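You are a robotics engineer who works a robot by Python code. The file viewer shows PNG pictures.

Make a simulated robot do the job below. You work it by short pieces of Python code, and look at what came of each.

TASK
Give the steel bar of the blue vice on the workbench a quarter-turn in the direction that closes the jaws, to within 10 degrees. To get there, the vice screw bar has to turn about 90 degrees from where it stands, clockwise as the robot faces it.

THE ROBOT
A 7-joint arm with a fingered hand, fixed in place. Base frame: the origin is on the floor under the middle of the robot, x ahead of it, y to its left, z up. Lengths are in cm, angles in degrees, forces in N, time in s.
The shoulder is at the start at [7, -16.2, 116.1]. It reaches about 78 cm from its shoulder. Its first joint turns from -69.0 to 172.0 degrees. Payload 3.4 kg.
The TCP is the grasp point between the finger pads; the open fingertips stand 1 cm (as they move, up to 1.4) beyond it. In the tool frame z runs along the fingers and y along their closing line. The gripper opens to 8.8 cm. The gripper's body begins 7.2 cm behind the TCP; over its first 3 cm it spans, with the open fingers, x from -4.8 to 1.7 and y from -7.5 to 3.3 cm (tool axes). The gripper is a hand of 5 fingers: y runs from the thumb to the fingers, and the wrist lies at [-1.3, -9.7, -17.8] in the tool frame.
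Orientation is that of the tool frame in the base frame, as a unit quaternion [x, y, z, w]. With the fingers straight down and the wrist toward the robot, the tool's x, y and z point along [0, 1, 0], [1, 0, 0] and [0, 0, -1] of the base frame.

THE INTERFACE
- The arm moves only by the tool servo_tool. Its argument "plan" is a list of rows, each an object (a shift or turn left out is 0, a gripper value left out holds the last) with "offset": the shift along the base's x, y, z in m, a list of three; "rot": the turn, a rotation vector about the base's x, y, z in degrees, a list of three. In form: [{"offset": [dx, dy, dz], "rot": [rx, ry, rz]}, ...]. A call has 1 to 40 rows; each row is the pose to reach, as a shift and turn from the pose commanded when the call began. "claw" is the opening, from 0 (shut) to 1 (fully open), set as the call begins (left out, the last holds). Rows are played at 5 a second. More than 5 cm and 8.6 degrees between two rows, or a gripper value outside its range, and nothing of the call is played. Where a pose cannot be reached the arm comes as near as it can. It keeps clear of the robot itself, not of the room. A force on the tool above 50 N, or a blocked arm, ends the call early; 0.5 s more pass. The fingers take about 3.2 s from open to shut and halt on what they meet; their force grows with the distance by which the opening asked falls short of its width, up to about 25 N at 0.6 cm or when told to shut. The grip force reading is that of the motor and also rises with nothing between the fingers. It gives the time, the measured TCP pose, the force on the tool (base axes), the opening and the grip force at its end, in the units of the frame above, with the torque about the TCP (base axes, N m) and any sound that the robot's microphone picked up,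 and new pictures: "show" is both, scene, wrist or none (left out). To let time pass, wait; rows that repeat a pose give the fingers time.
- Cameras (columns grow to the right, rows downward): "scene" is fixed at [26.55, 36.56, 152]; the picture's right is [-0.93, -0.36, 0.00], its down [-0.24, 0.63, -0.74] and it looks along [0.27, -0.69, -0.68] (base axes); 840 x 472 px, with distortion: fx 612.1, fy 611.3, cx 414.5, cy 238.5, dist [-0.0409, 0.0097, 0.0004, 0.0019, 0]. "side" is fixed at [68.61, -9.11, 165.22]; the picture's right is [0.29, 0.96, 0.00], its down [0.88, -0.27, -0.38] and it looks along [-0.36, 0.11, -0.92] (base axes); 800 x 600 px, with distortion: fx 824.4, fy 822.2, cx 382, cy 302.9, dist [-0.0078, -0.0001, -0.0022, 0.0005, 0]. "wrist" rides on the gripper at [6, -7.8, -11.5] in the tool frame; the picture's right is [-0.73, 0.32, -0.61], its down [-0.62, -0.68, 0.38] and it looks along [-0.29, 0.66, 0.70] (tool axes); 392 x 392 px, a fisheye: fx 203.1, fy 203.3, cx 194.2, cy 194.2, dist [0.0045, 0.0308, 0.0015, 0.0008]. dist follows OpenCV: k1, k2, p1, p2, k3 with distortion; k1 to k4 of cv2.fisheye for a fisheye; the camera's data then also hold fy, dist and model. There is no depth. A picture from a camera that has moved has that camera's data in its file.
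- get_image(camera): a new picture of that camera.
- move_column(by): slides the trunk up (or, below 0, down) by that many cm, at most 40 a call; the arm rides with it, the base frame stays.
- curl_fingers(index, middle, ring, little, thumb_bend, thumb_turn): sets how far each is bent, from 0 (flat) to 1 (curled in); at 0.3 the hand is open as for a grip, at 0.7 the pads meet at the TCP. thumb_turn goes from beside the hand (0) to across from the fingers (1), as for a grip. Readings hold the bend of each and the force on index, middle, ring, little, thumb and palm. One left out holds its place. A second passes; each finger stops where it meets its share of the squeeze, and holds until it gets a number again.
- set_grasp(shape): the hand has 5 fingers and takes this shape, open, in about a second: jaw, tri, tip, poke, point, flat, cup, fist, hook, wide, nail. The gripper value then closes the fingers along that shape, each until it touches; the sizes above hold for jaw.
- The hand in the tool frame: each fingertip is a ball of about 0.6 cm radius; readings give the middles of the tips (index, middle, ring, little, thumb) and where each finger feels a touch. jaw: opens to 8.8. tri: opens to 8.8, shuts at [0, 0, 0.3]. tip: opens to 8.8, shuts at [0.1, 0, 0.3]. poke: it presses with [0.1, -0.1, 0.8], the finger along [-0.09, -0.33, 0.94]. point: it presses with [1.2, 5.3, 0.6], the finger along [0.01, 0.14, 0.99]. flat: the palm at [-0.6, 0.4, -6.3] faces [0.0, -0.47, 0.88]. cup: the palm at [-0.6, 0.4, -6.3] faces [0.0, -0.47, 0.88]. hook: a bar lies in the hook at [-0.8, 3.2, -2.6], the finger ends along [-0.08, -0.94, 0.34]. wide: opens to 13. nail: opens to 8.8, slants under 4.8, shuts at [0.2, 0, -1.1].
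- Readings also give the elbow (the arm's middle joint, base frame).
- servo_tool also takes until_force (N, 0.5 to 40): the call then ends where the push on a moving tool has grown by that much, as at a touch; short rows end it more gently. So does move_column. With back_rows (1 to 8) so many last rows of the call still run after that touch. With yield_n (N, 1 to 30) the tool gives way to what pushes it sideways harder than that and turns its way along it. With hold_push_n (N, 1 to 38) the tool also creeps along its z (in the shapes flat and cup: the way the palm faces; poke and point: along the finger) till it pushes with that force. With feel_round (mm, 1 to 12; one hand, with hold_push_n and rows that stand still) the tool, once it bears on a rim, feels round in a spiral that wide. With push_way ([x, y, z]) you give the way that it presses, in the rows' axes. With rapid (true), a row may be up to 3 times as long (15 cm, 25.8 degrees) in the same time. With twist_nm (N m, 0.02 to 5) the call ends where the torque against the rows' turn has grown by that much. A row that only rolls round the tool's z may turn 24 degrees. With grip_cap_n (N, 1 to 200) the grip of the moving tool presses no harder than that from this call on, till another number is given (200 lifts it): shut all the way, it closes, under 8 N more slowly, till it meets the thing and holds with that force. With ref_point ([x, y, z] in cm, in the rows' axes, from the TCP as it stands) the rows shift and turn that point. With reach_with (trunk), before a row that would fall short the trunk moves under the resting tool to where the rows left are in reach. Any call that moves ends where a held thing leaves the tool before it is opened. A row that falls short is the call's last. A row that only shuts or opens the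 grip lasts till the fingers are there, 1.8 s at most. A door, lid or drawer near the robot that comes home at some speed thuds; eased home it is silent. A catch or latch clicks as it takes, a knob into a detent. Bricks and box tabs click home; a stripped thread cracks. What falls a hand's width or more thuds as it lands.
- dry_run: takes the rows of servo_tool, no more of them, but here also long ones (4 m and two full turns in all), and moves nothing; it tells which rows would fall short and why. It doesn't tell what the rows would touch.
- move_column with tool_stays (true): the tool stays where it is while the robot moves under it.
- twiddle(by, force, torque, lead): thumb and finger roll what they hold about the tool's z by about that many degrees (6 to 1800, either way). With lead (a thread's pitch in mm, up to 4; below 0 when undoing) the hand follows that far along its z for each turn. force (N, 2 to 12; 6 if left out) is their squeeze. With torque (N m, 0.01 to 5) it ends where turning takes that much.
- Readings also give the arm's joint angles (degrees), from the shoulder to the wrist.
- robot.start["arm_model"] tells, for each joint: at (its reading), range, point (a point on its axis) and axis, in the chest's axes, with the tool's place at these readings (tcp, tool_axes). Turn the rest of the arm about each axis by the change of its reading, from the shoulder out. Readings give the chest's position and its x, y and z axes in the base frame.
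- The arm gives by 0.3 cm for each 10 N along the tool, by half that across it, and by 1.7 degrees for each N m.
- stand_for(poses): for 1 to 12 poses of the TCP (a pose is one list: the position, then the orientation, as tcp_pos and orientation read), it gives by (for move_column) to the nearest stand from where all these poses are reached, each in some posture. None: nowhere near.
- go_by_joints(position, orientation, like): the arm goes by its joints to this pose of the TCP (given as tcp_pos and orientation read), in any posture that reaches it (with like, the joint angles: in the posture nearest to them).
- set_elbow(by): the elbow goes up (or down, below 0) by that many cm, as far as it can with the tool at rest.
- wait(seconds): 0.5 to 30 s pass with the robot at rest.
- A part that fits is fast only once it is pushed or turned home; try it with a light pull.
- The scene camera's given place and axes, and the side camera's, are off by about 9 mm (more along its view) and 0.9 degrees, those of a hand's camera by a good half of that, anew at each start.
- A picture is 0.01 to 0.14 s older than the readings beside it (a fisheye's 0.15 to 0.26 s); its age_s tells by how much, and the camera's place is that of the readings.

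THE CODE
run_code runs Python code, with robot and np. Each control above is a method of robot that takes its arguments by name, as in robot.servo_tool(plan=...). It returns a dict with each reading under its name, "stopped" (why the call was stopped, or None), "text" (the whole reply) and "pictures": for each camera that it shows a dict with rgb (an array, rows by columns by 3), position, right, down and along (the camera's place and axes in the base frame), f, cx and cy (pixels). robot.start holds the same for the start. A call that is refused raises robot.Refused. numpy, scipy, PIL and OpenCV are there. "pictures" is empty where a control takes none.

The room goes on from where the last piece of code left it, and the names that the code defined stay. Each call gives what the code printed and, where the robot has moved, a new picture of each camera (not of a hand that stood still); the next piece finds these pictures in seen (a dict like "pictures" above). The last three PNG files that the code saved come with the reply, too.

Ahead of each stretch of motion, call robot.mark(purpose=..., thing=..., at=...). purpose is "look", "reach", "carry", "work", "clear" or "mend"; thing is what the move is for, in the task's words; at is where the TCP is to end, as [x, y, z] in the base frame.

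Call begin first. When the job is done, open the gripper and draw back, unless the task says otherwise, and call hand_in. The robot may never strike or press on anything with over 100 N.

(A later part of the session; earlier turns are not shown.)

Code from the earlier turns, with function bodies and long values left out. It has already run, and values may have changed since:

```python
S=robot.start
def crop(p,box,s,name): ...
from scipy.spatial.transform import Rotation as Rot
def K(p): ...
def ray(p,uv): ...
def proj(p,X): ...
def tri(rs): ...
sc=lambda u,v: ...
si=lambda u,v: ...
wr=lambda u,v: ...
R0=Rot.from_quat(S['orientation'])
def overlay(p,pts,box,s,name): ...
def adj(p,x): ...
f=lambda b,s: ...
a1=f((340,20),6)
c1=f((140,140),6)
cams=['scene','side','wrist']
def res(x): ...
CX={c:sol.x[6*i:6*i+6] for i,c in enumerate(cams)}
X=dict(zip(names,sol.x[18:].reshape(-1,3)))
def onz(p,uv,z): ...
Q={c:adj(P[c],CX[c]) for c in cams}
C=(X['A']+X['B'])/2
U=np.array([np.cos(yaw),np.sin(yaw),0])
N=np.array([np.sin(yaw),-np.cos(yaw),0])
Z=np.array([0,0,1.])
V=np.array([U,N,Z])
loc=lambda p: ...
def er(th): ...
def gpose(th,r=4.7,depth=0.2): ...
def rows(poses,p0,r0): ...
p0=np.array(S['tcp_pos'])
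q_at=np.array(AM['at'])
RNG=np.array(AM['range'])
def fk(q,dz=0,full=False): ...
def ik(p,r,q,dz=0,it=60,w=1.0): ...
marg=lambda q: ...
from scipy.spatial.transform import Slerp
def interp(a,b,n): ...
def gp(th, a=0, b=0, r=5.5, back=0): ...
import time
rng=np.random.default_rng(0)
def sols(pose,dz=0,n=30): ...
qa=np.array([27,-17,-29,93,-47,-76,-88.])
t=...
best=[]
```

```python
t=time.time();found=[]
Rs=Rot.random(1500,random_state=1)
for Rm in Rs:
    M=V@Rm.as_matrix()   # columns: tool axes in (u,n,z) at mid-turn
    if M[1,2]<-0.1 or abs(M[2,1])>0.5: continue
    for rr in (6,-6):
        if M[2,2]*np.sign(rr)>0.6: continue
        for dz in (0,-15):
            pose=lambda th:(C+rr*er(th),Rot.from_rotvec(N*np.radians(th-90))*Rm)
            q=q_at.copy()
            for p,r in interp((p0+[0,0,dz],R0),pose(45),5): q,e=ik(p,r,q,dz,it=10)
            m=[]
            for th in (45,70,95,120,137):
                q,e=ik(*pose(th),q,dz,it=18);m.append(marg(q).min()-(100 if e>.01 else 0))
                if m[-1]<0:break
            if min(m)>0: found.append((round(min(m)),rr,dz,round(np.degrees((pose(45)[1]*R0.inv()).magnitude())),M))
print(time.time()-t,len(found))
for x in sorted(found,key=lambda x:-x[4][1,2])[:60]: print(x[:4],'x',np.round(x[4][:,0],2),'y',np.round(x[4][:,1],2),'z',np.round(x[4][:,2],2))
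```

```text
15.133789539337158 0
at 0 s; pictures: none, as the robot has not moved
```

```python
def hp(th,ph,a,b,r,back=0):
    R=gp(ph,a,b)[1]
    return C+r*er(th)-back*R.apply([0,0,1]),R
t=time.time();best=[]
for rr in (6,-6):
 for dz in (0,):
  for a in (-15,0,15,30):
    for b in (-30,-20,-10,0):
        q=q_at.copy()
        for p,r in interp((p0+[0,0,dz],R0),hp(45,75,a,b,rr,4),4): q,e=ik(p,r,q,dz,it=15)
        lo=hi=None;q1=q.copy()
        for ph in range(85,20,-5):
            q1,e=ik(*hp(45,ph,a,b,rr,3),q1,dz,it=30)
            if marg(q1).min()>3 and e<.01: lo=ph
        q1=q.copy()
        for ph in range(60,150,5):
            q1,e=ik(*hp(138,ph,a,b,rr),q1,dz,it=30)
            if marg(q1).min()>3 and e<.01: hi=ph
        print(rr,dz,'a',a,'b',b,lo,hi)
print(time.time()-t)
```

```text
6 0 a -15 b -30 None None
6 0 a -15 b -20 None None
6 0 a -15 b -10 None None
6 0 a -15 b 0 None None
6 0 a 0 b -30 None None
6 0 a 0 b -20 None None
6 0 a 0 b -10 None None
6 0 a 0 b 0 50 None
6 0 a 15 b -30 None None
6 0 a 15 b -20 None None
6 0 a 15 b -10 55 None
6 0 a 15 b 0 55 70
6 0 a 30 b -30 None None
6 0 a 30 b -20 60 80
6 0 a 30 b -10 60 90
6 0 a 30 b 0 60 85
-6 0 a -15 b -30 None None
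-6 0 a -15 b -20 None None
-6 0 a -15 b -10 None None
-6 0 a -15 b 0 None None
-6 0 a 0 b -30 None None
-6 0 a 0 b -20 None None
-6 0 a 0 b -10 None 60
-6 0 a 0 b 0 None 60
-6 0 a 15 b -30 None None
-6 0 a 15 b -20 None None
-6 0 a 15 b -10 None 85
-6 0 a 15 b 0 40 75
-6 0 a 30 b -30 None None
-6 0 a 30 b -20 None 110
-6 0 a 30 b -10 45 100
-6 0 a 30 b 0 45 85
5.431605577468872
at 0 s; pictures: none, as the robot has not moved
```

```python
def ev(poses,dz=0):
    q=q_at.copy()
    for p,r in interp((p0+[0,0,dz],R0),poses[0],5): q,e=ik(p,r,q,dz,it=15)
    out=[]
    for ps in poses:
        q,e=ik(*ps,q,dz,it=40);out.append((q.copy(),marg(q).min()-(100 if e>.01 else 0),marg(q).argmin()+1))
    return out
for rr in (6,-6):
  for a in (0,15,30,45):
    for b in (0,15,30):
        s=[]
        for th in (35,80,127):
            ms=[(round(ev([hp(th,ph,a,b,rr)])[0][1]),ph) for ph in range(30,121,15)]
            s.append(' '.join(f"{m:3d}" if m>0 else '  .' for m,ph in ms))
        print(rr,a,b,'|'.join(s))
print('side push')
for yw in (-45,-30,-15):
  for pit in (0,10,20,30):
    R=Rot.from_euler('z',yw,degrees=True)*Rot.from_euler('y',-pit,degrees=True)*R0
    o=ev([(C+6.3*er(th)-R.apply([1.3,7,-2.5]),R) for th in (30,80,127)])
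    print(yw,pit,[(round(m),int(j)) for q,m,j in o],np.round(o[0][0]),np.round(o[2][0]))
```

```text
6 0 0   .   .   5   3   .   .   .|  .   1   4   .   .   .   .|  .   .   .   .   .   .   .
6 0 15   .   .   3   .   .   .   .|  .   1   1   .   .   .   .|  .   1   .   .   .   .   .
6 0 30   .   .   .   .   .   .   .|  .   .   .   .   .   .   .|  .   .   .   .   .   .   .
6 15 0   .   .  10  12   2   .   .|  .   .   9   8   2   .   .|  .   4   7   3   .   .   .
6 15 15   .   .   8   1   .   .   .|  .   .   9   1   .   .   .|  .   .   9   .   .   .   .
6 15 30   .   .   4   .   .   .   .|  .   .   4   .   .   .   .|  .   .   6   .   .   .   .
6 30 0   .   .   2  17   9   .   .|  .   .   7  16   9   .   .|  .   .  11  13   3   .   .
6 30 15   .   .   .  17   .   .   .|  .   .   .  17   .   .   .|  .   .   5  15   .   .   .
6 30 30   .   .   .  12   .   .   .|  .   .   .  11   .   .   .|  .   .   .  10   .   .   .
6 45 0   .   .   .  14  21   .   .|  .   .   .  17  21   .   .|  .   .   5  19  15   .   .
6 45 15   .   .   .   3  18   .   .|  .   .   .   5  19   .   .|  .   .   .  10  14   .   .
6 45 30   .   .   .   .  16   .   .|  .   .   .   .  15   1   .|  .   .   .   .  12   .   .
-6 0 0   .   .   .   .   .   .   .|  .   1   1   .   .   .   .|  .   1   4   .   .   .   .
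-6 0 15   .   2   .   .   .   .   .|  .   3   .   .   .   .   .|  .   2   .   .   .   .   .
-6 0 30   .   .   .   .   .   .   .|  .   .   .   .   .   .   .|  .   2   .   .   .   .   .
-6 15 0   .   4   5   .   .   .   .|  .   4   8   1   .   .   .|  .   .  10   5   .   .   .
-6 15 15   .   3   2   .   .   .   .|  .   2   4   .   .   .   .|  .   .  10   .   .   .   .
-6 15 30   .   .   .   .   .   .   .|  .   .   .   .   .   .   .|  .   .   6   .   .   .   .
-6 30 0   .   3  11   9   .   .   .|  .   .  13  10   .   .   .|  .   .   8  16   .   .   .
-6 30 15   .   .  11   .   .   .   .|  .   .  10   1   .   .   .|  .   .   4   8   .   .   .
-6 30 30   .   .   2   .   .   .   .|  .   .   2   .   .   .   .|  .   .   .   6   .   .   .
-6 45 0   .   .  13  20   1   .   .|  .   .   9  20   2   .   .|  .   .   .  21   8   .   .
-6 45 15   .   .   .  16   .   .   .|  .   .   .  17   .   .   .|  .   .   .  13   4   .   .
-6 45 30   .   .   .   6   3   .   .|  .   .   .   6   2   .   .|  .   .   .   .   7   .   .
side push
-45 0 [(8, 6), (9, 6), (10, 6)] [ 107.   -1. -131.   72.  -95.   73.  -61.] [ 118.   11. -135.  101.  -99.   71.  -47.]
-45 10 [(5, 6), (6, 6), (6, 6)] [ 105.   -5. -134.   74. -103.   76.  -53.] [ 117.    5. -139.  103. -105.   75.  -38.]
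-45 20 [(0, 6), (2, 6), (2, 6)] [ 102.   -9. -139.   73. -109.   81.  -46.] [ 115.   -2. -144.  103. -110.   79.  -29.]
-45 30 [(-5, 6), (-4, 6), (-4, 6)] [  98.  -13. -143.   70. -115.   86.  -42.] [ 111.   -8. -149.  100. -113.   85.  -23.]
-30 0 [(13, 6), (13, 6), (12, 6)] [ 108.    8. -128.   85. -106.   68.  -66.] [ 117.   21. -133.  110. -112.   69.  -56.]
-30 10 [(10, 6), (10, 6), (8, 6)] [ 106.    5. -132.   88. -117.   71.  -55.] [ 116.   15. -137.  113. -122.   73.  -44.]
-30 20 [(5, 6), (4, 6), (2, 6)] [ 104.    0. -136.   89. -126.   76.  -46.] [ 115.    8. -143.  114. -129.   79.  -32.]
-30 30 [(-1, 6), (-2, 6), (-4, 6)] [ 101.   -4. -141.   87. -132.   82.  -39.] [ 112.    1. -150.  113. -134.   85.  -23.]
-15 0 [(18, 6), (17, 6), (15, 6)] [ 106.   18. -123.   93. -117.   63.  -78.] [ 114.   32. -127.  116. -122.   66.  -71.]
-15 10 [(14, 6), (13, 6), (9, 6)] [ 104.   16. -127.   98. -131.   67.  -65.] [ 112.   30. -131.  120. -137.   72.  -59.]
-15 20 [(9, 6), (7, 6), (2, 6)] [ 102.   13. -132.   99. -144.   72.  -54.] [ 110.   26. -137.  122. -150.   79.  -47.]
-15 30 [(3, 6), (0, 6), (-5, 6)] [ 100.    9. -138.   98. -153.   78.  -44.] [ 108.   19. -145.  121. -159.   86.  -36.]
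at 0 s; pictures: none, as the robot has not moved
```

```python
tool=lambda p:R0.inv().apply(np.array(p)-p0)
for nm,o in {'thumb tip':(a1(664,692),c1(157,917)),'thumb IP':(a1(642,622),c1(247,845)),'thumb MCP':(a1(592,490),c1(445,745)),
 'idx tip':(a1(180,610),c1(388,282)),'idx DIP':(a1(192,572),c1(422,258)),'idx PIP':(a1(220,497),c1(503,235)),'idx MCP':(a1(275,340),c1(665,190))}.items():
    x,e=tri([ray(Q['scene'],o[0]),ray(Q['wrist'],o[1])]);print(nm,tool(x),e)
for a,b,f0,f1 in ((25,0,58,72),(25,8,58,68),(30,0,60,78),(30,5,60,75),(35,5,62,78),(30,-8,55,90)):
    poses=interp((p0,R0),hp(35,f0,a,b,-6,7),6)+[hp(t,f0+(f1-f0)*(t-35)/90,a,b,-6) for t in range(35,136,10)]
    poses=[(p+(r.apply([0,5,1.5]) if i>4 else 0),r) for i,(p,r) in enumerate(poses)]
    poses.append((poses[-1][0]-10*poses[-1][1].apply([0,0,1]),poses[-1][1]))
    print(a,b,f0,f1,robot.dry_run(plan=rows(poses,p0,R0))['text'].split('\n')[0])
```

```text
thumb tip [-0.056 -5.053  0.121] [0.01, 0.01]
thumb IP [ 0.192 -4.496 -1.535] [0.14, 0.14]
thumb MCP [ 0.213 -3.567 -4.144] [0.01, 0.01]
idx tip [0.544 4.899 0.175] [0.04, 0.04]
idx DIP [ 0.733  4.517 -0.931] [0.0, 0.0]
idx PIP [ 0.659  3.872 -2.722] [0.02, 0.02]
idx MCP [ 0.642  2.553 -6.015] [0.24, 0.24]
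25 0 58 72 every row is in reach
25 8 58 68 every row is in reach
30 0 60 78 every row is in reach
30 5 60 75 every row is in reach
35 5 62 78 every row is in reach
30 -8 55 90 every row is in reach
at 0 s; pictures: scene, wrist, side
```

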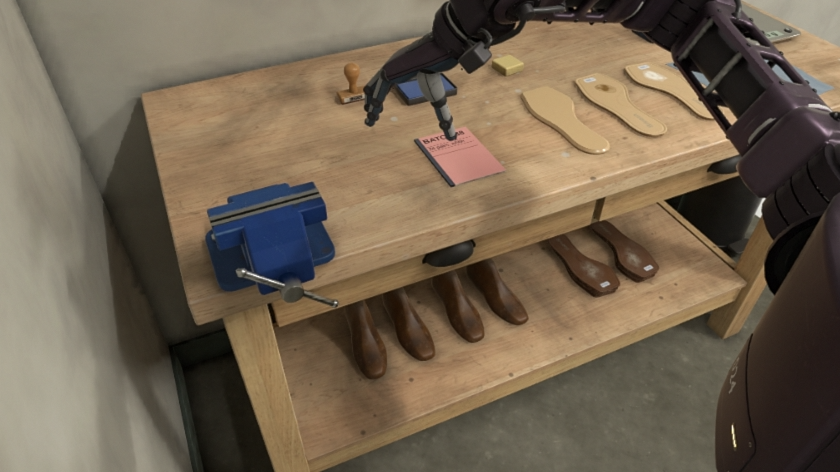

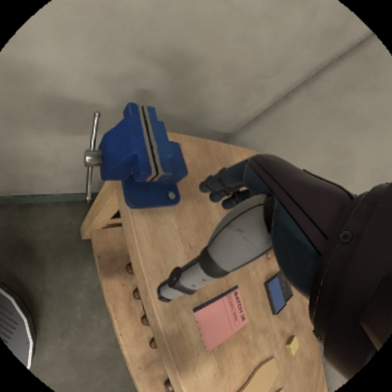

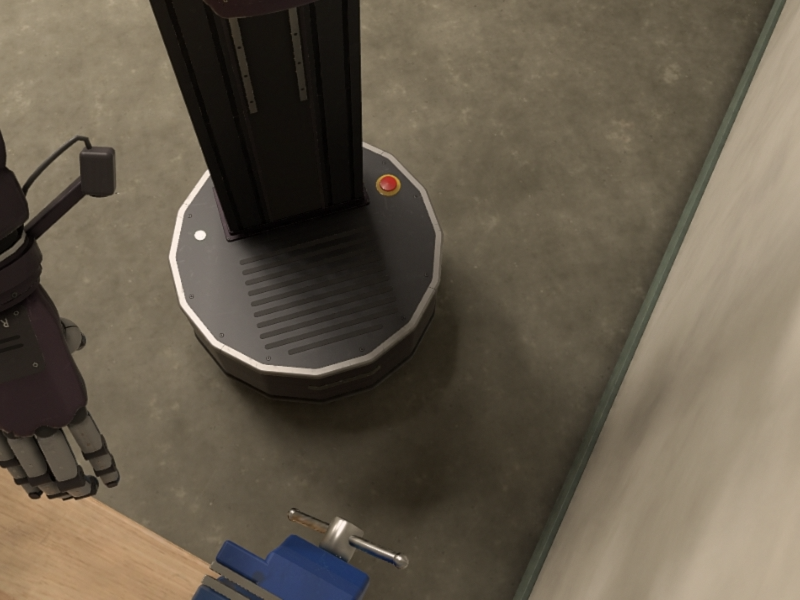

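```python
t=time.time()
for a in (20,30,40):
  for b0,b1_ in ((0,0),(-10,-10),(-20,-20),(-28,-28),(-10,-28)):
    ths=list(range(45,141,5))
    poses=interp((p0,R0),hp(45,45,a,b0,-6,5),5)+[hp(th,th,a,b0+(b1_-b0)*(th-45)/90,-6) for th in ths]
    tx=robot.dry_run(plan=rows(poses,p0,R0))['text'].split('\n')[0]
    print(a,b0,b1_,tx[:190])
print(time.time()-t)
```

```text
20 0 0 would fall short: row 15, 16, 17, 18, 19, 20, 21, 22, 23, 24, 25 (row 15: joint 3, 5 at its end (1 is at the shoulder); short by 0.4 cm and 5.0 degrees; another posture of the arm reaches th
20 -10 -10 would fall short: row 17, 18, 19, 20, 21, 22, 23, 24, 25 (row 17: joint 3, 6 at its end (1 is at the shoulder); short by 0.3 cm and 5.0 degrees; another posture of the arm reaches the last p
20 -20 -20 would fall short: row 5, 6, 16, 17, 18, 19, 20, 21, 22, 23, 24, 25 (row 5: joint 3, 6 at its end (1 is at the shoulder); short by 1.5 cm and 6.0 degrees; another posture of the arm reaches t
20 -28 -28 would fall short: row 5, 6, 7, 8, 9, 10, 11, 12, 13, 14, 15, 16, 17, 18, 19, 20, 21, 22, 23, 24, 25 (row 5: joint 3, 6 at its end (1 is at the shoulder); short by 4.8 cm and 18.0 degrees; an
20 -10 -28 would fall short: row 16, 17, 18, 19, 20, 21, 22, 23, 24, 25 (row 16: joint 3, 6 at its end (1 is at the shoulder); short by 0.4 cm and 5.0 degrees; another posture of the arm reaches the la
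30 0 0 would fall short: row 16, 17, 18, 19, 20, 21, 22, 23, 24, 25 (row 16: joint 3, 5 at its end (1 is at the shoulder); short by 0.5 cm and 5.0 degrees; another posture of the arm reaches the la
30 -10 -10 would fall short: row 19, 20, 21, 22, 23, 24, 25 (row 19: joint 3, 5 at its end (1 is at the shoulder); short by 0.3 cm and 4.0 degrees; another posture of the arm reaches the last pose; wit
30 -20 -20 would fall short: row 22, 23, 24, 25 (row 22: joint 3, 6 at its end (1 is at the shoulder); short by 0.5 cm and 5.0 degrees; another posture of the arm reaches the last pose; with reach_with
30 -28 -28 would fall short: row 5, 6, 7, 24, 25 (row 5: joint 3, 6 at its end (1 is at the shoulder); short by 2.5 cm and 8.0 degrees; another posture of the arm reaches the last pose; with reach_with
30 -10 -28 would fall short: row 23, 24, 25 (row 23: joint 3, 6 at its end (1 is at the shoulder); short by 0.4 cm and 5.0 degrees; another posture of the arm reaches the last pose; with reach_with the
40 0 0 would fall short: row 17, 18, 19, 20, 21, 22, 23, 24, 25 (row 17: joint 3, 5 at its end (1 is at the shoulder); short by 0.7 cm and 8.0 degrees; another posture of the arm reaches the last p
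40 -10 -10 would fall short: row 19, 20, 21, 22, 23, 24, 25 (row 19: joint 3, 5 at its end (1 is at the shoulder); short by 0.4 cm and 5.0 degrees; another posture of the arm reaches the last pose; wit
40 -20 -20 would fall short: row 22, 23, 24, 25 (row 22: joint 3, 5 at its end (1 is at the shoulder); short by 0.2 cm and 3.0 degrees; another posture of the arm reaches the last pose; with reach_with
40 -28 -28 every row is in reach
40 -10 -28 every row is in reach
5.180902481079102
at 0 s; pictures: scene, wrist, side
```

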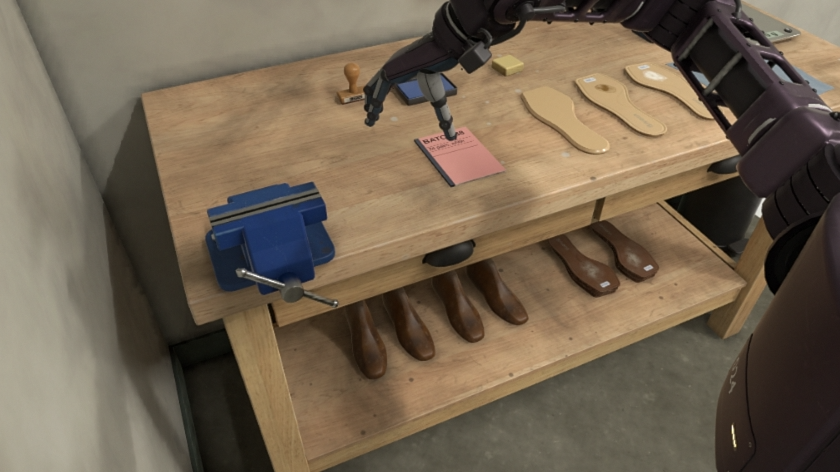

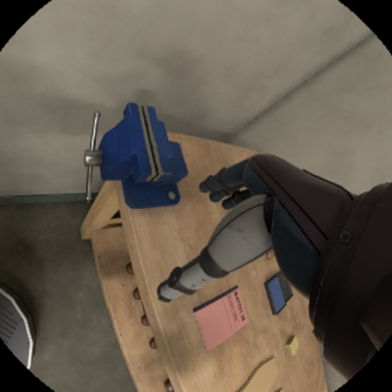

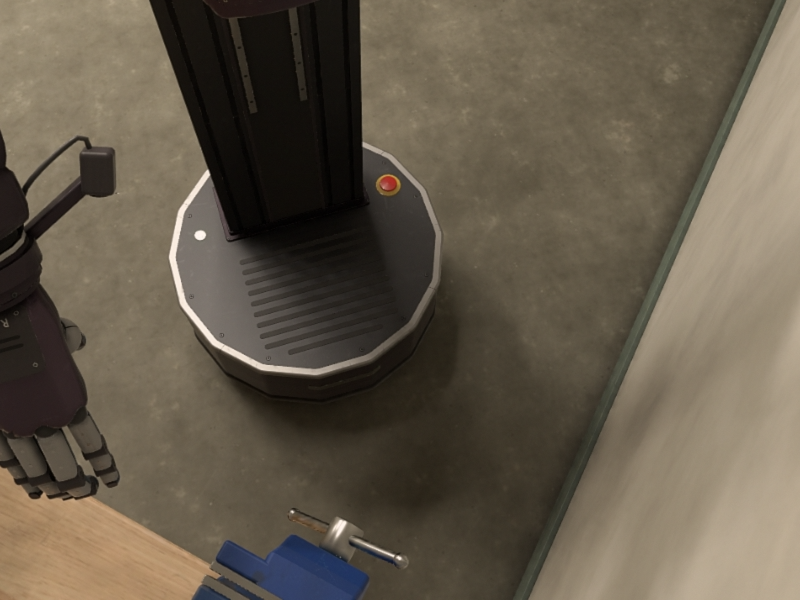

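```python
TH=np.array([0.1,-4.55,-1.3]);TD=np.array([-0.05,-0.32,0.945])
def tp(th,gap=0):
    s=(th-45)/90
    R=gp(56+18*s,28,4)[1];e=er(th);t=np.cross(N,-e)
    m=np.cross(R.apply(TD),e);m/=np.linalg.norm(m);m*=np.sign(m@t)
    return C-(6.2-0.6*s)*e-(1.2+gap)*m-R.apply(TH),R
pg,Rg=tp(45,gap=0.9)
print(pg,loc(pg),np.degrees((Rg*R0.inv()).magnitude()))
def bez(Ps,t):
    Ps=[np.array(p,float) for p in Ps]
    while len(Ps)>1: Ps=[a+(b-a)*t for a,b in zip(Ps,Ps[1:])]
    return Ps[0]
ease=lambda t:t*t*(3-2*t)
n=24;sl=Slerp([0,1],Rot.concatenate([R0,Rg]))
ctrl=[p0,p0+5*U-8*N-4*Z,pg-12*Rg.apply([0,0,1]),pg]
app=[(bez(ctrl,ease(i/n)),sl(ease(min(1,i/(n-4))))) for i in range(1,n+1)]
HP=np.array(S['fingertips']+[[.2,-4.5,-1.5],[.2,-3.6,-4.1],[.2,-2.8,-6.5],[.7,3.9,-2.7],[-2.3,4,-2.8],[-3.8,3.8,-4],[.6,2.5,-6],[-4,2,-7],[6,-7.8,-11.5]])
def clear(p,R,th):
    L=loc(R.apply(HP)+p);e=V@er(th)
    db=np.linalg.norm(L-np.outer(np.clip(L@e,-7.6,7.6),e),axis=1)
    box=lambda lo,hi:np.linalg.norm(np.maximum(0,np.maximum(np.array(lo)-L,L-np.array(hi))),axis=1)
    dv=np.min([box([-3.6,2,-2],[3.6,8,6]),box([-7.1,5,4],[7.1,12,8]),box([-1.5,-1,-1.5],[1.5,2,1.5]),box([-80,7,-90],[14,60,-4])],axis=0)
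    return round(db.min(),1),int(db.argmin()),round(dv.min(),1),int(dv.argmin())
for p,R in app: print(np.round(loc(p),1),clear(p,R,45))
arc=[tp(t) for t in range(45,146,10)]
for t,(p,R) in zip(range(45,146,10),arc): print(t,np.round(loc(p),1),clear(p,R,t))
print(robot.dry_run(plan=rows(app+arc,p0,R0))['text'])
print(max(np.degrees((b[1]*a[1].inv()).magnitude()) for a,b in zip(app,app[1:])),max(np.linalg.norm(b[0]-a[0]) for a,b in zip(app,app[1:])))
```

```text
[ 59.65  -10.612  86.601] [-2.299  0.456 -5.946] 92.23652714013572
[-17.5   2.   18.5] (np.float64(23.1), 0, np.float64(12.1), 0)
[-17.3   1.6  18.3] (np.float64(22.7), 0, np.float64(11.8), 0)
[-16.9   1.1  17.9] (np.float64(21.9), 0, np.float64(11.3), 0)
[-16.4   0.4  17.5] (np.float64(21.0), 0, np.float64(10.6), 0)
[-15.7  -0.5  16.8] (np.float64(19.7), 0, np.float64(9.8), 0)
[-14.8  -1.3  15.9] (np.float64(18.2), 0, np.float64(9.0), 1)
[-13.7  -2.3  14.8] (np.float64(16.5), 0, np.float64(8.1), 1)
[-12.5  -3.2  13.5] (np.float64(14.6), 0, np.float64(7.4), 1)
[-11.2  -4.   12. ] (np.float64(12.7), 0, np.float64(6.9), 2)
[-9.9 -4.7 10.3] (np.float64(10.7), 0, np.float64(6.0), 1)
[-8.5 -5.3  8.5] (np.float64(8.8), 1, np.float64(5.1), 2)
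[-7.1 -5.7  6.7] (np.float64(6.9), 1, np.float64(5.2), 2)
[-5.9 -5.9  4.8] (np.float64(5.3), 2, np.float64(4.0), 1)
[-4.7 -5.8  3. ] (np.float64(4.2), 2, np.float64(3.1), 2)
[-3.8 -5.5  1.3] (np.float64(4.0), 2, np.float64(2.9), 2)
[-3.  -5.  -0.3] (np.float64(4.4), 2, np.float64(2.8), 2)
[-2.5 -4.3 -1.7] (np.float64(5.0), 2, np.float64(2.8), 2)
[-2.1 -3.5 -2.9] (np.float64(5.3), 4, np.float64(3.3), 2)
[-2.  -2.6 -3.9] (np.float64(4.1), 4, np.float64(3.6), 3)
[-2.  -1.7 -4.7] (np.float64(3.2), 4, np.float64(3.7), 10)
[-2.1 -0.8 -5.2] (np.float64(2.6), 4, np.float64(3.4), 10)
[-2.2 -0.2 -5.6] (np.float64(2.4), 4, np.float64(3.2), 10)
[-2.3  0.3 -5.9] (np.float64(2.2), 5, np.float64(3.1), 10)
[-2.3  0.5 -5.9] (np.float64(2.1), 5, np.float64(3.1), 10)
45 [-1.7  0.6 -6.6] (np.float64(1.2), 5, np.float64(2.9), 4)
55 [-0.8  0.6 -7.3] (np.float64(1.2), 5, np.float64(3.1), 4)
65 [ 0.1  0.5 -7.8] (np.float64(1.3), 5, np.float64(3.5), 4)
75 [ 1.2  0.4 -8.1] (np.float64(1.3), 5, np.float64(3.9), 6)
85 [ 2.3  0.4 -8.3] (np.float64(1.3), 5, np.float64(4.1), 6)
95 [ 3.4  0.4 -8.3] (np.float64(1.3), 5, np.float64(4.2), 6)
105 [ 4.6  0.3 -8.1] (np.float64(1.3), 5, np.float64(4.1), 6)
115 [ 5.6  0.3 -7.7] (np.float64(1.3), 5, np.float64(4.1), 6)
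125 [ 6.6  0.3 -7.2] (np.float64(1.3), 5, np.float64(3.8), 4)
135 [ 7.5  0.3 -6.5] (np.float64(1.3), 5, np.float64(3.3), 4)
145 [ 8.3  0.3 -5.7] (np.float64(1.3), 5, np.float64(2.7), 4)
every row is in reach
fingertips at the last pose, as now bent (base frame): [[69.9, 0.6, 85.2], [70.7, 0.4, 86.3], [71.3, 0.4, 87.7], [70.9, 1.1, 89.6], [63.8, -6.6, 88.1]]
6.8946804037251574 2.3314687696021137
at 0 s; pictures: scene, wrist, side
```

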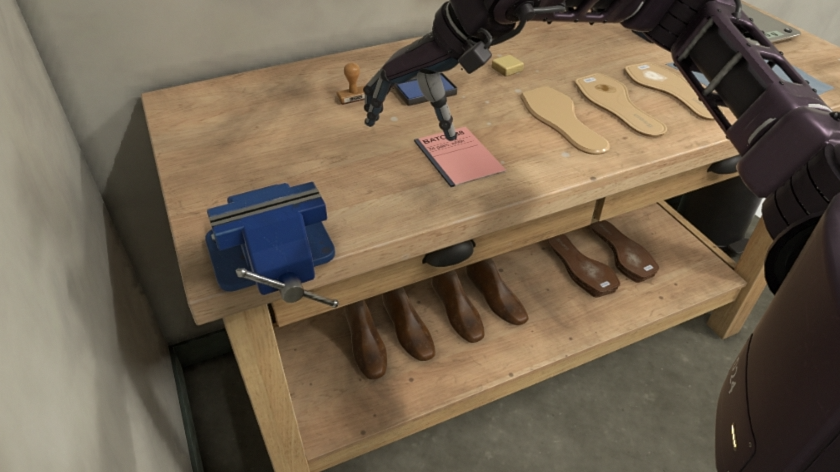

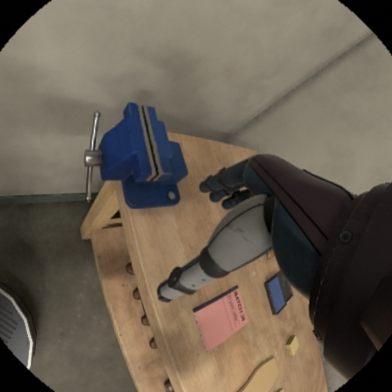

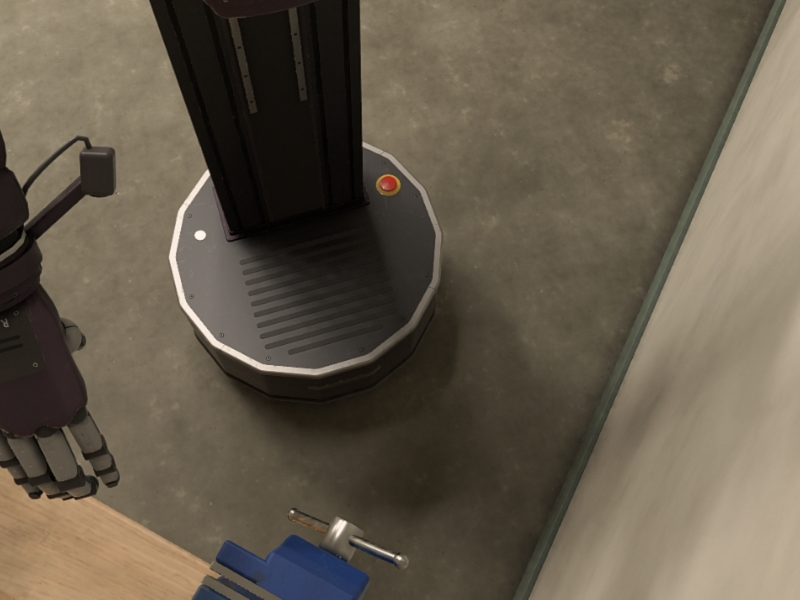

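```python
ctrl=[p0,p0+5*U-9*N-4*Z,pg-12*Rg.apply([0,0,1])-1.5*N-1.5*Z,pg]
app=[(bez(ctrl,ease(i/n)),sl(ease(min(1,i/(n-4))))) for i in range(1,n+1)]
print(min(clear(p,R,45)[2] for p,R in app),min(clear(p,R,45)[0] for p,R in app))
tx=robot.dry_run(plan=rows(app+arc,p0,R0))['text'];print(tx)
assert tx.startswith('every')
robot.mark(purpose='reach',thing='steel bar of the blue vice',at=[float(v) for v in pg])
r1=robot.servo_tool(plan=rows(app,p0,R0),show='both');print(r1['text'])
cur=app[-1]
print(cur[0],cur[1].as_quat())
```

```text
3.1 2.1
every row is in reach
fingertips at the last pose, as now bent (base frame): [[69.9, 0.6, 85.2], [70.7, 0.4, 86.3], [71.3, 0.4, 87.7], [70.9, 1.1, 89.6], [63.8, -6.6, 88.1]]
clock: 5.8
tcp_pos: [59.48, -10.6, 86.64]
orientation: [0.15, 0.83, -0.401, 0.357]
force: [0.9, -0.2, -0.2]
ft_torque: [0.0, 0.02, 0.0]
opening: 8.76
grip_force: 0.1
shape: jaw
bend: [0.3, 0.3, 0.3, 0.3, 0.3, 0.97]
finger forces: [0.0, 0.1, 0.0, 0.0, 0.1, 0.0]
fingertips: [[0.56, 4.88, 0.24], [-0.92, 5.05, 0.32], [-2.32, 4.97, 0.03], [-3.56, 4.79, -1.6], [-0.08, -4.95, 0.11]]
joint angles: [96.3, 12.3, -133.1, 89.2, -136.9, 63.5, -162.1]
elbow: [37.74, -20.6, 117.3]
joints allow a turn about the tool's z of: [30.0, -10.0]
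trunk travel left (down, up): [-64.7, 29.3]
chest position: [0.19, -0.12, 116.05]
chest axes: [[1.0, 0.0, -0.0011], [0.0, 1.0, 0.001], [0.0011, -0.001, 1.0]]
[ 59.65  -10.612  86.601] [ 0.15   0.83  -0.401  0.357]
at 6 s; pictures: scene, wrist, side
```

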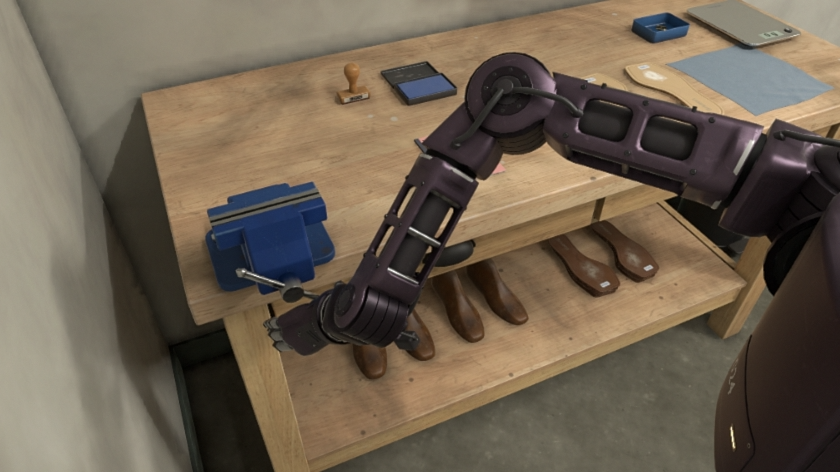

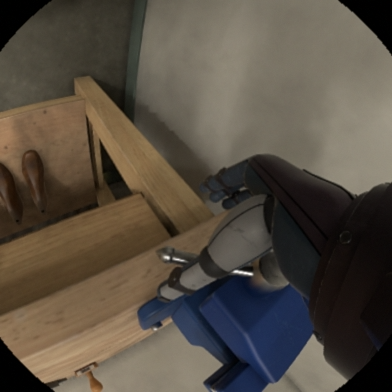

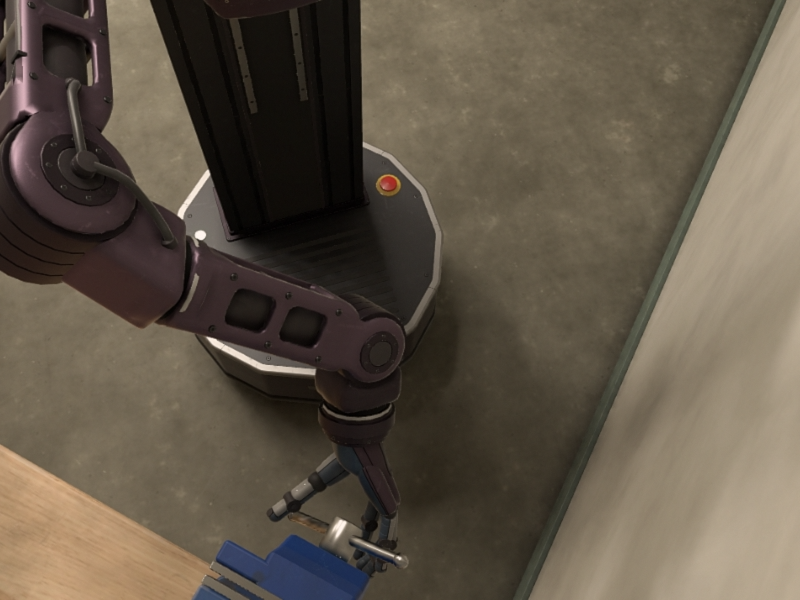

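```python
P1=dict(seen)
Q1={c:adj(P1[c],CX[c]) for c in cams}
R1=Rot.from_quat(r1['orientation']);tips1=R1.apply(r1['fingertips'])+r1['tcp_pos']
pts=np.vstack([X['A'],X['B'],X['hubface'],tips1,R1.apply(TH)+r1['tcp_pos']])
overlay(Q1['wrist'],pts,(130,200,300,340),6,'a.png')
overlay(Q1['side'],pts,(250,460,420,600),6,'b.png')
overlay(Q1['scene'],pts,(210,240,380,370),6,'c.png')
```

```text
at 6 s; pictures: a.png, b.png, c.png
```

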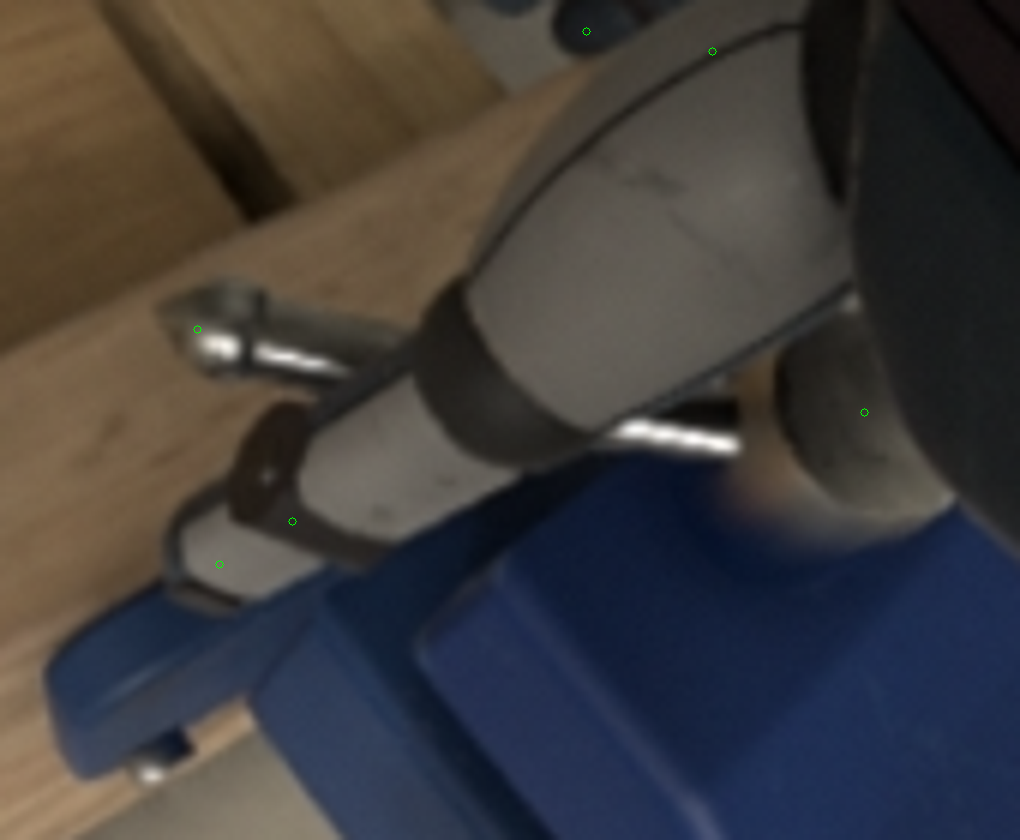

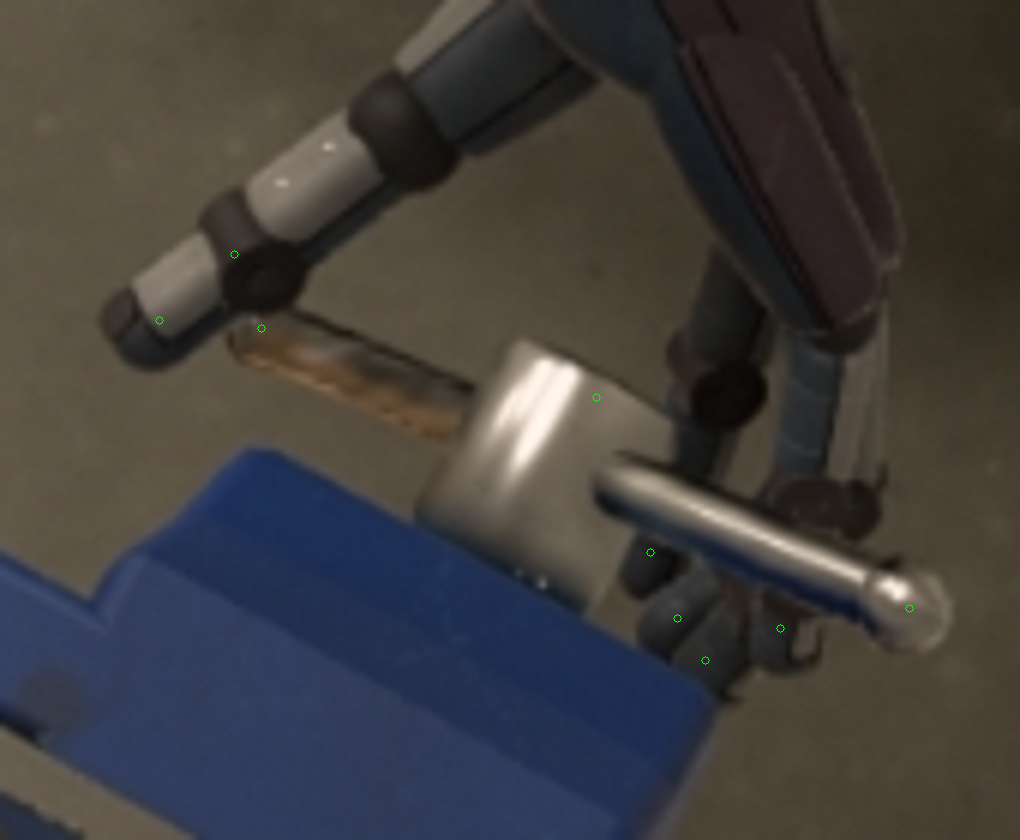

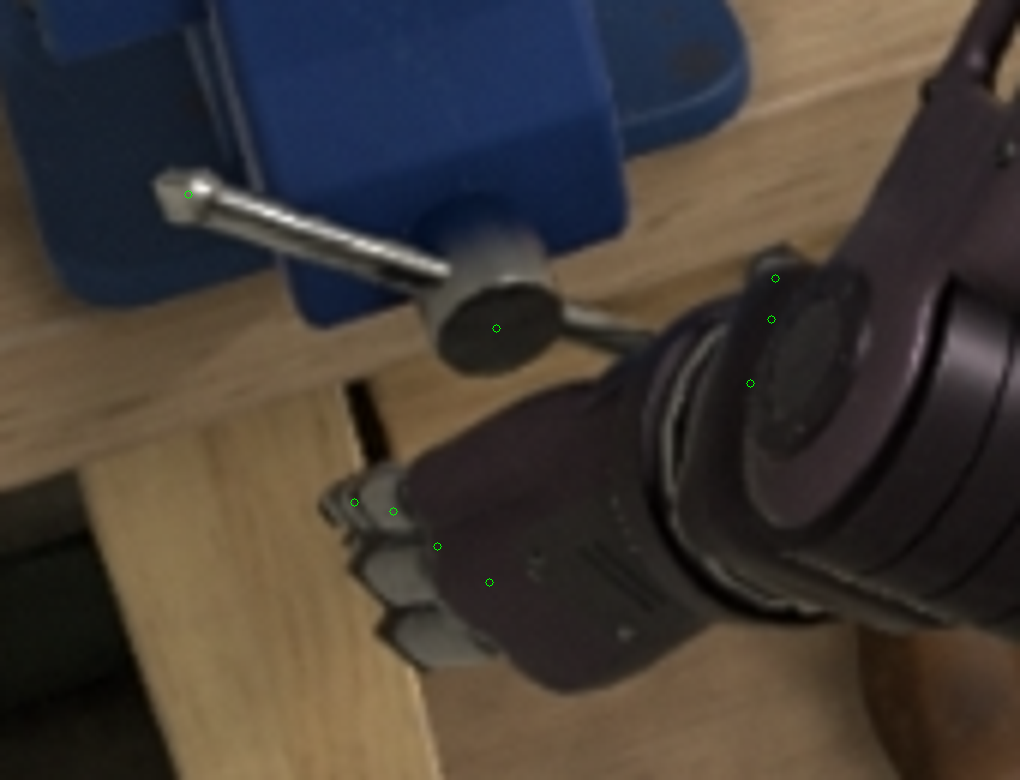

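```python
sweep=[tp(45,gap=0.6),tp(45,gap=0.25)]+[tp(t) for t in np.linspace(46,134,23)]+[tp(136)]
robot.mark(purpose='work',thing='steel bar of the blue vice',at=[float(v) for v in sweep[-1][0]])
r2=robot.servo_tool(plan=rows(sweep,*cur),until_force=30,show='both');print(r2['text'],r2['stopped'])
print(sweep[-1][0],sweep[-1][1].as_quat())
```

```text
clock: 11.6
tcp_pos: [66.38, -3.35, 86.08]
orientation: [0.233, 0.825, -0.287, 0.428]
force: [-1.9, -1.3, -1.3]
ft_torque: [0.03, -0.09, 0.0]
opening: 7.85
grip_force: 0.0
shape: jaw
bend: [0.3, 0.3, 0.3, 0.3, 0.38, 0.97]
finger forces: [0.0, 0.0, 0.0, 0.0, 1.8, 0.0]
fingertips: [[0.56, 4.88, 0.24], [-0.92, 5.05, 0.32], [-2.32, 4.97, 0.03], [-3.56, 4.79, -1.6], [-0.02, -4.65, 0.15]]
touch: [-, -, -, -, [-0.39, -4.4, -0.84]]
joint angles: [88.0, 3.9, -128.3, 68.9, -148.8, 55.1, -151.3]
elbow: [37.81, -16.25, 113.32]
joints allow a turn about the tool's z of: [50.0, -10.0]
trunk travel left (down, up): [-64.7, 29.3]
chest position: [0.21, -0.11, 116.05]
chest axes: [[1.0, 0.0, -0.0013], [0.0, 1.0, 0.001], [0.0013, -0.001, 1.0]] None
[66.539 -3.508 86.142] [ 0.233  0.825 -0.286  0.429]
at 12 s; pictures: scene, wrist, side
```

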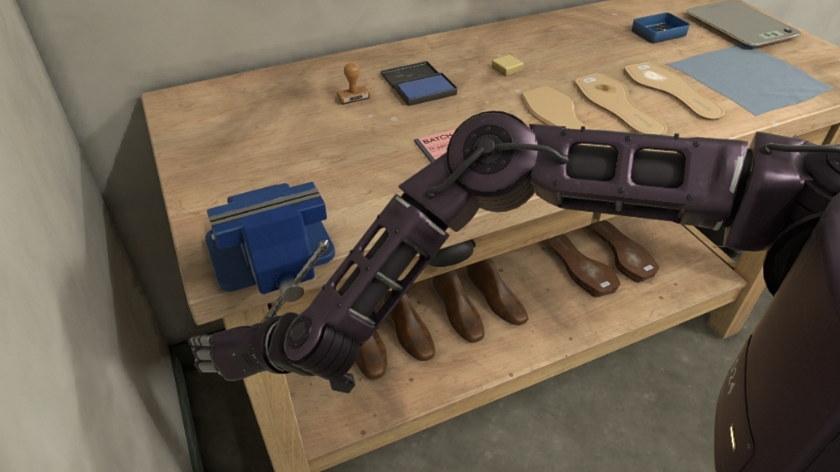

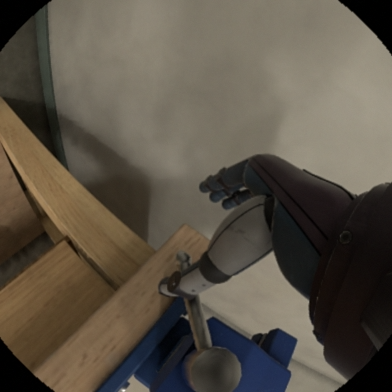

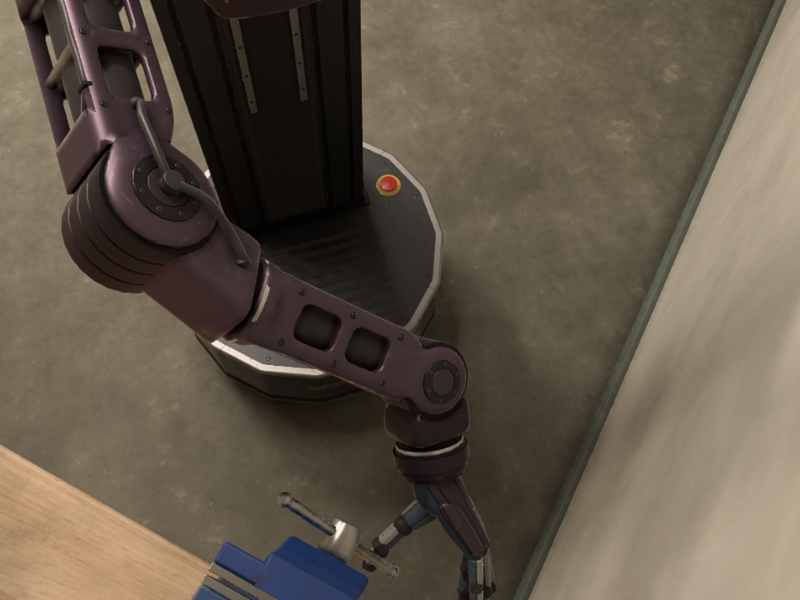

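```python
cur=sweep[-1]
P2=dict(seen);Q2={c:adj(P2[c],CX[c]) for c in cams}
pts=np.array([C+s*7.62*er(t) for t in (125,135,145) for s in (1,-1)])
overlay(Q2['wrist'],pts,(120,230,290,392),6,'a.png')
overlay(Q2['side'],pts,(250,460,420,600),6,'b.png')
overlay(Q2['scene'],pts,(210,210,380,360),6,'c.png')
```

```text
at 12 s; pictures: a.png, b.png, c.png
```

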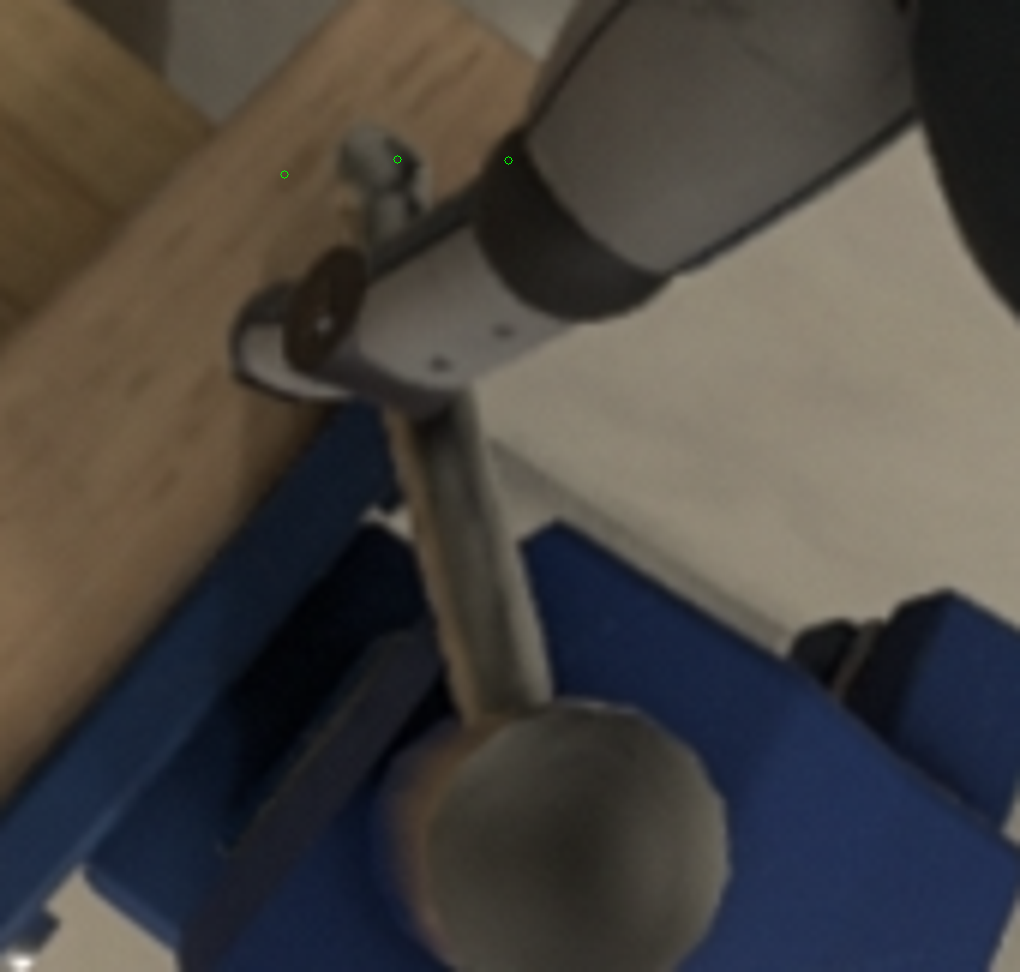

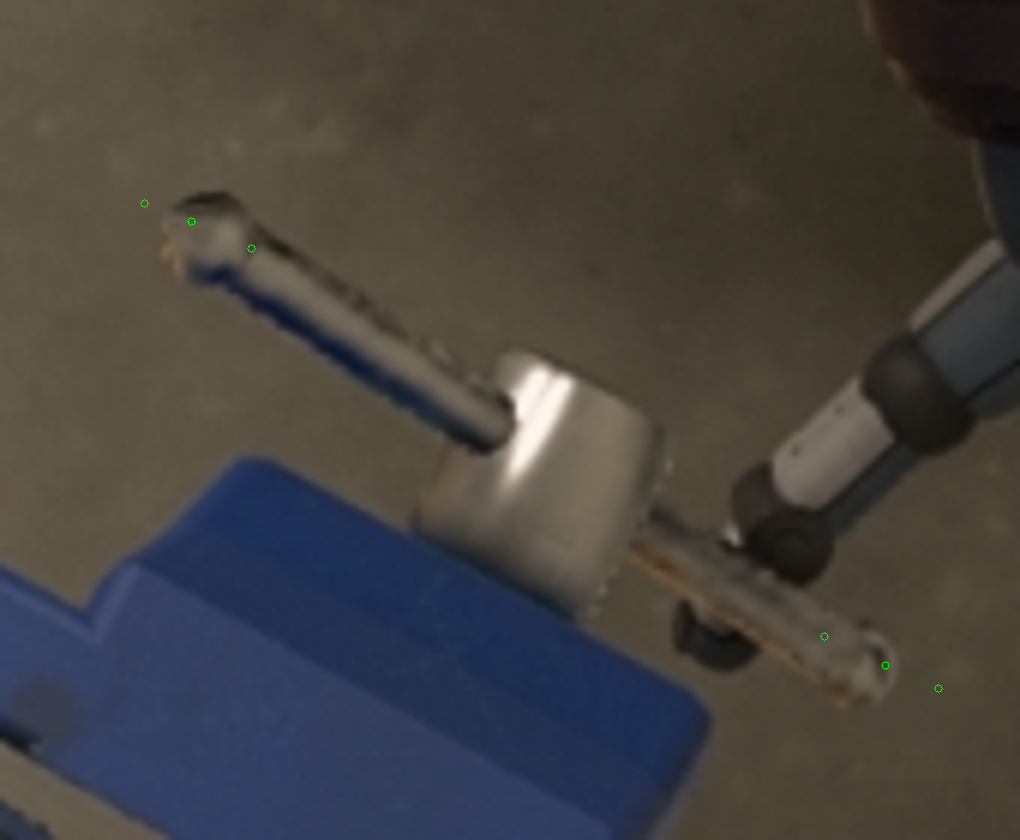

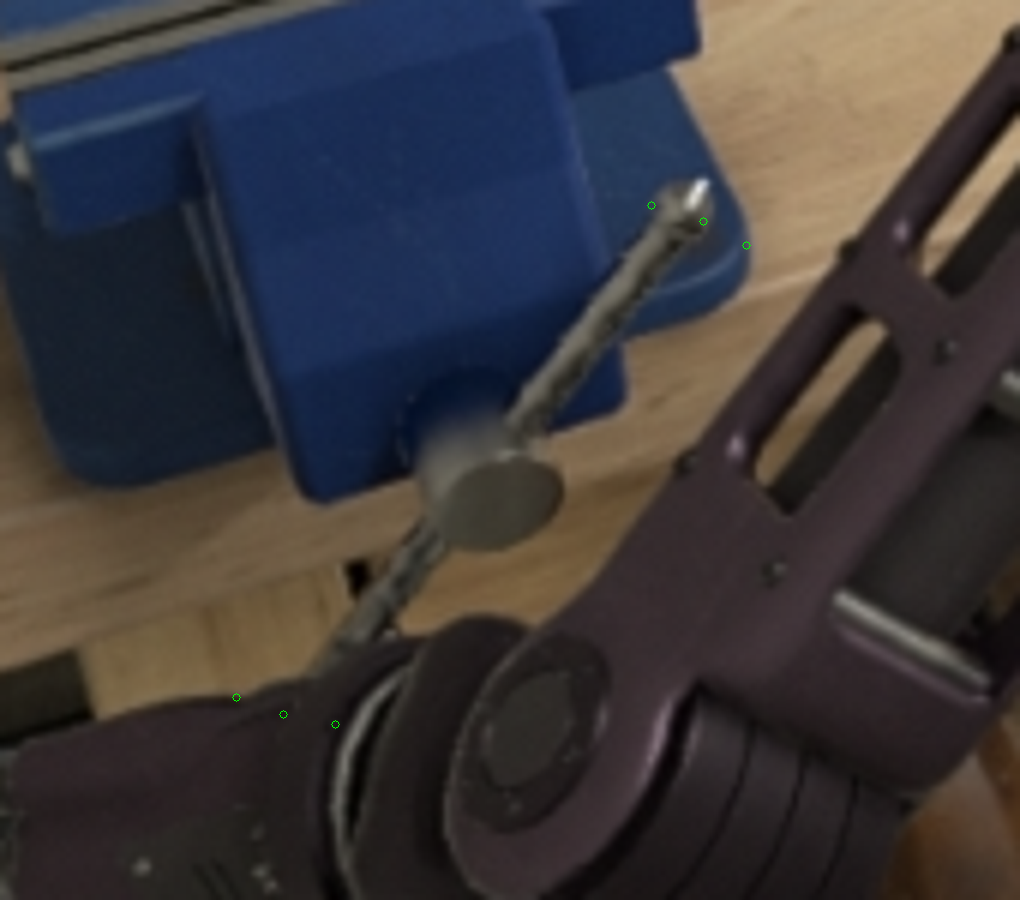

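```python
pc,Rc=cur
off=tp(136,gap=1)[0]-pc
pe=pc-12*Rc.apply([0,0,1])-1.0*N
ctrl=[pc,pc+2.5*off,pc+2*off-5*Rc.apply([0,0,1]),pe]
ret=[(bez(ctrl,ease(i/12)),Rc) for i in range(1,13)]
cl=[clear(p,R,133) for p,R in ret];print([(float(c[0]),float(c[2])) for c in cl])
tx=robot.dry_run(plan=rows(ret,*cur))['text'];print(tx)
assert tx.startswith('every') and min(c[0] for c in cl[3:])>2 and min(c[2] for c in cl)>2.5
robot.mark(purpose='clear',thing='steel bar of the blue vice',at=[float(v) for v in pe])
r3=robot.servo_tool(plan=rows(ret,*cur),claw=1,show='both');print(r3['text'])
cur=ret[-1]
P3={c:robot.get_image(camera=c)['pictures'][c] for c in cams};Q3={c:adj(P3[c],CX[c]) for c in cams}
pts=np.array([C+0.15*N+s*7.62*er(t) for t in (125,135,145) for s in (1,-1)])
overlay(Q3['wrist'],pts,(90,210,290,392),5,'a.png')
overlay(Q3['side'],pts,(250,460,420,600),6,'b.png')
overlay(Q3['scene'],pts,(210,210,380,360),6,'c.png')
```

```text
[(1.2, 3.4), (1.6, 3.7), (2.1, 3.8), (2.3, 3.9), (2.7, 3.8), (3.5, 3.7), (4.8, 4.3), (6.4, 5.6), (8.1, 7.2), (9.7, 8.6), (10.8, 9.6), (11.2, 10.0)]
every row is in reach
fingertips at the last pose, as now bent (base frame): [[61.8, 8.9, 89.9], [62.6, 8.7, 91.0], [63.2, 8.7, 92.4], [62.8, 9.4, 94.3], [55.9, 2.0, 92.9]]
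clock: 16.6
tcp_pos: [58.83, 5.41, 91.82]
orientation: [0.233, 0.825, -0.288, 0.427]
force: [0.7, -0.5, -0.2]
ft_torque: [0.02, -0.01, 0.0]
opening: 8.82
grip_force: 0.0
shape: jaw
bend: [0.3, 0.3, 0.3, 0.3, 0.3, 0.97]
finger forces: [0.1, 0.1, 0.1, 0.1, 0.0, 0.0]
fingertips: [[0.56, 4.88, 0.24], [-0.92, 5.05, 0.32], [-2.32, 4.97, 0.03], [-3.56, 4.79, -1.6], [0.02, -5.07, 0.06]]
joint angles: [92.6, -2.2, -118.8, 84.0, -144.0, 75.8, -150.9]
elbow: [37.83, -12.79, 116.15]
joints allow a turn about the tool's z of: [30.0, -20.0]
trunk travel left (down, up): [-64.7, 29.3]
chest position: [0.19, -0.1, 116.18]
chest axes: [[1.0, 0.0, -0.0011], [0.0, 1.0, 0.0005], [0.0011, -0.0005, 1.0]]
at 17 s; pictures: scene, wrist, side, a.png, b.png, c.png
```

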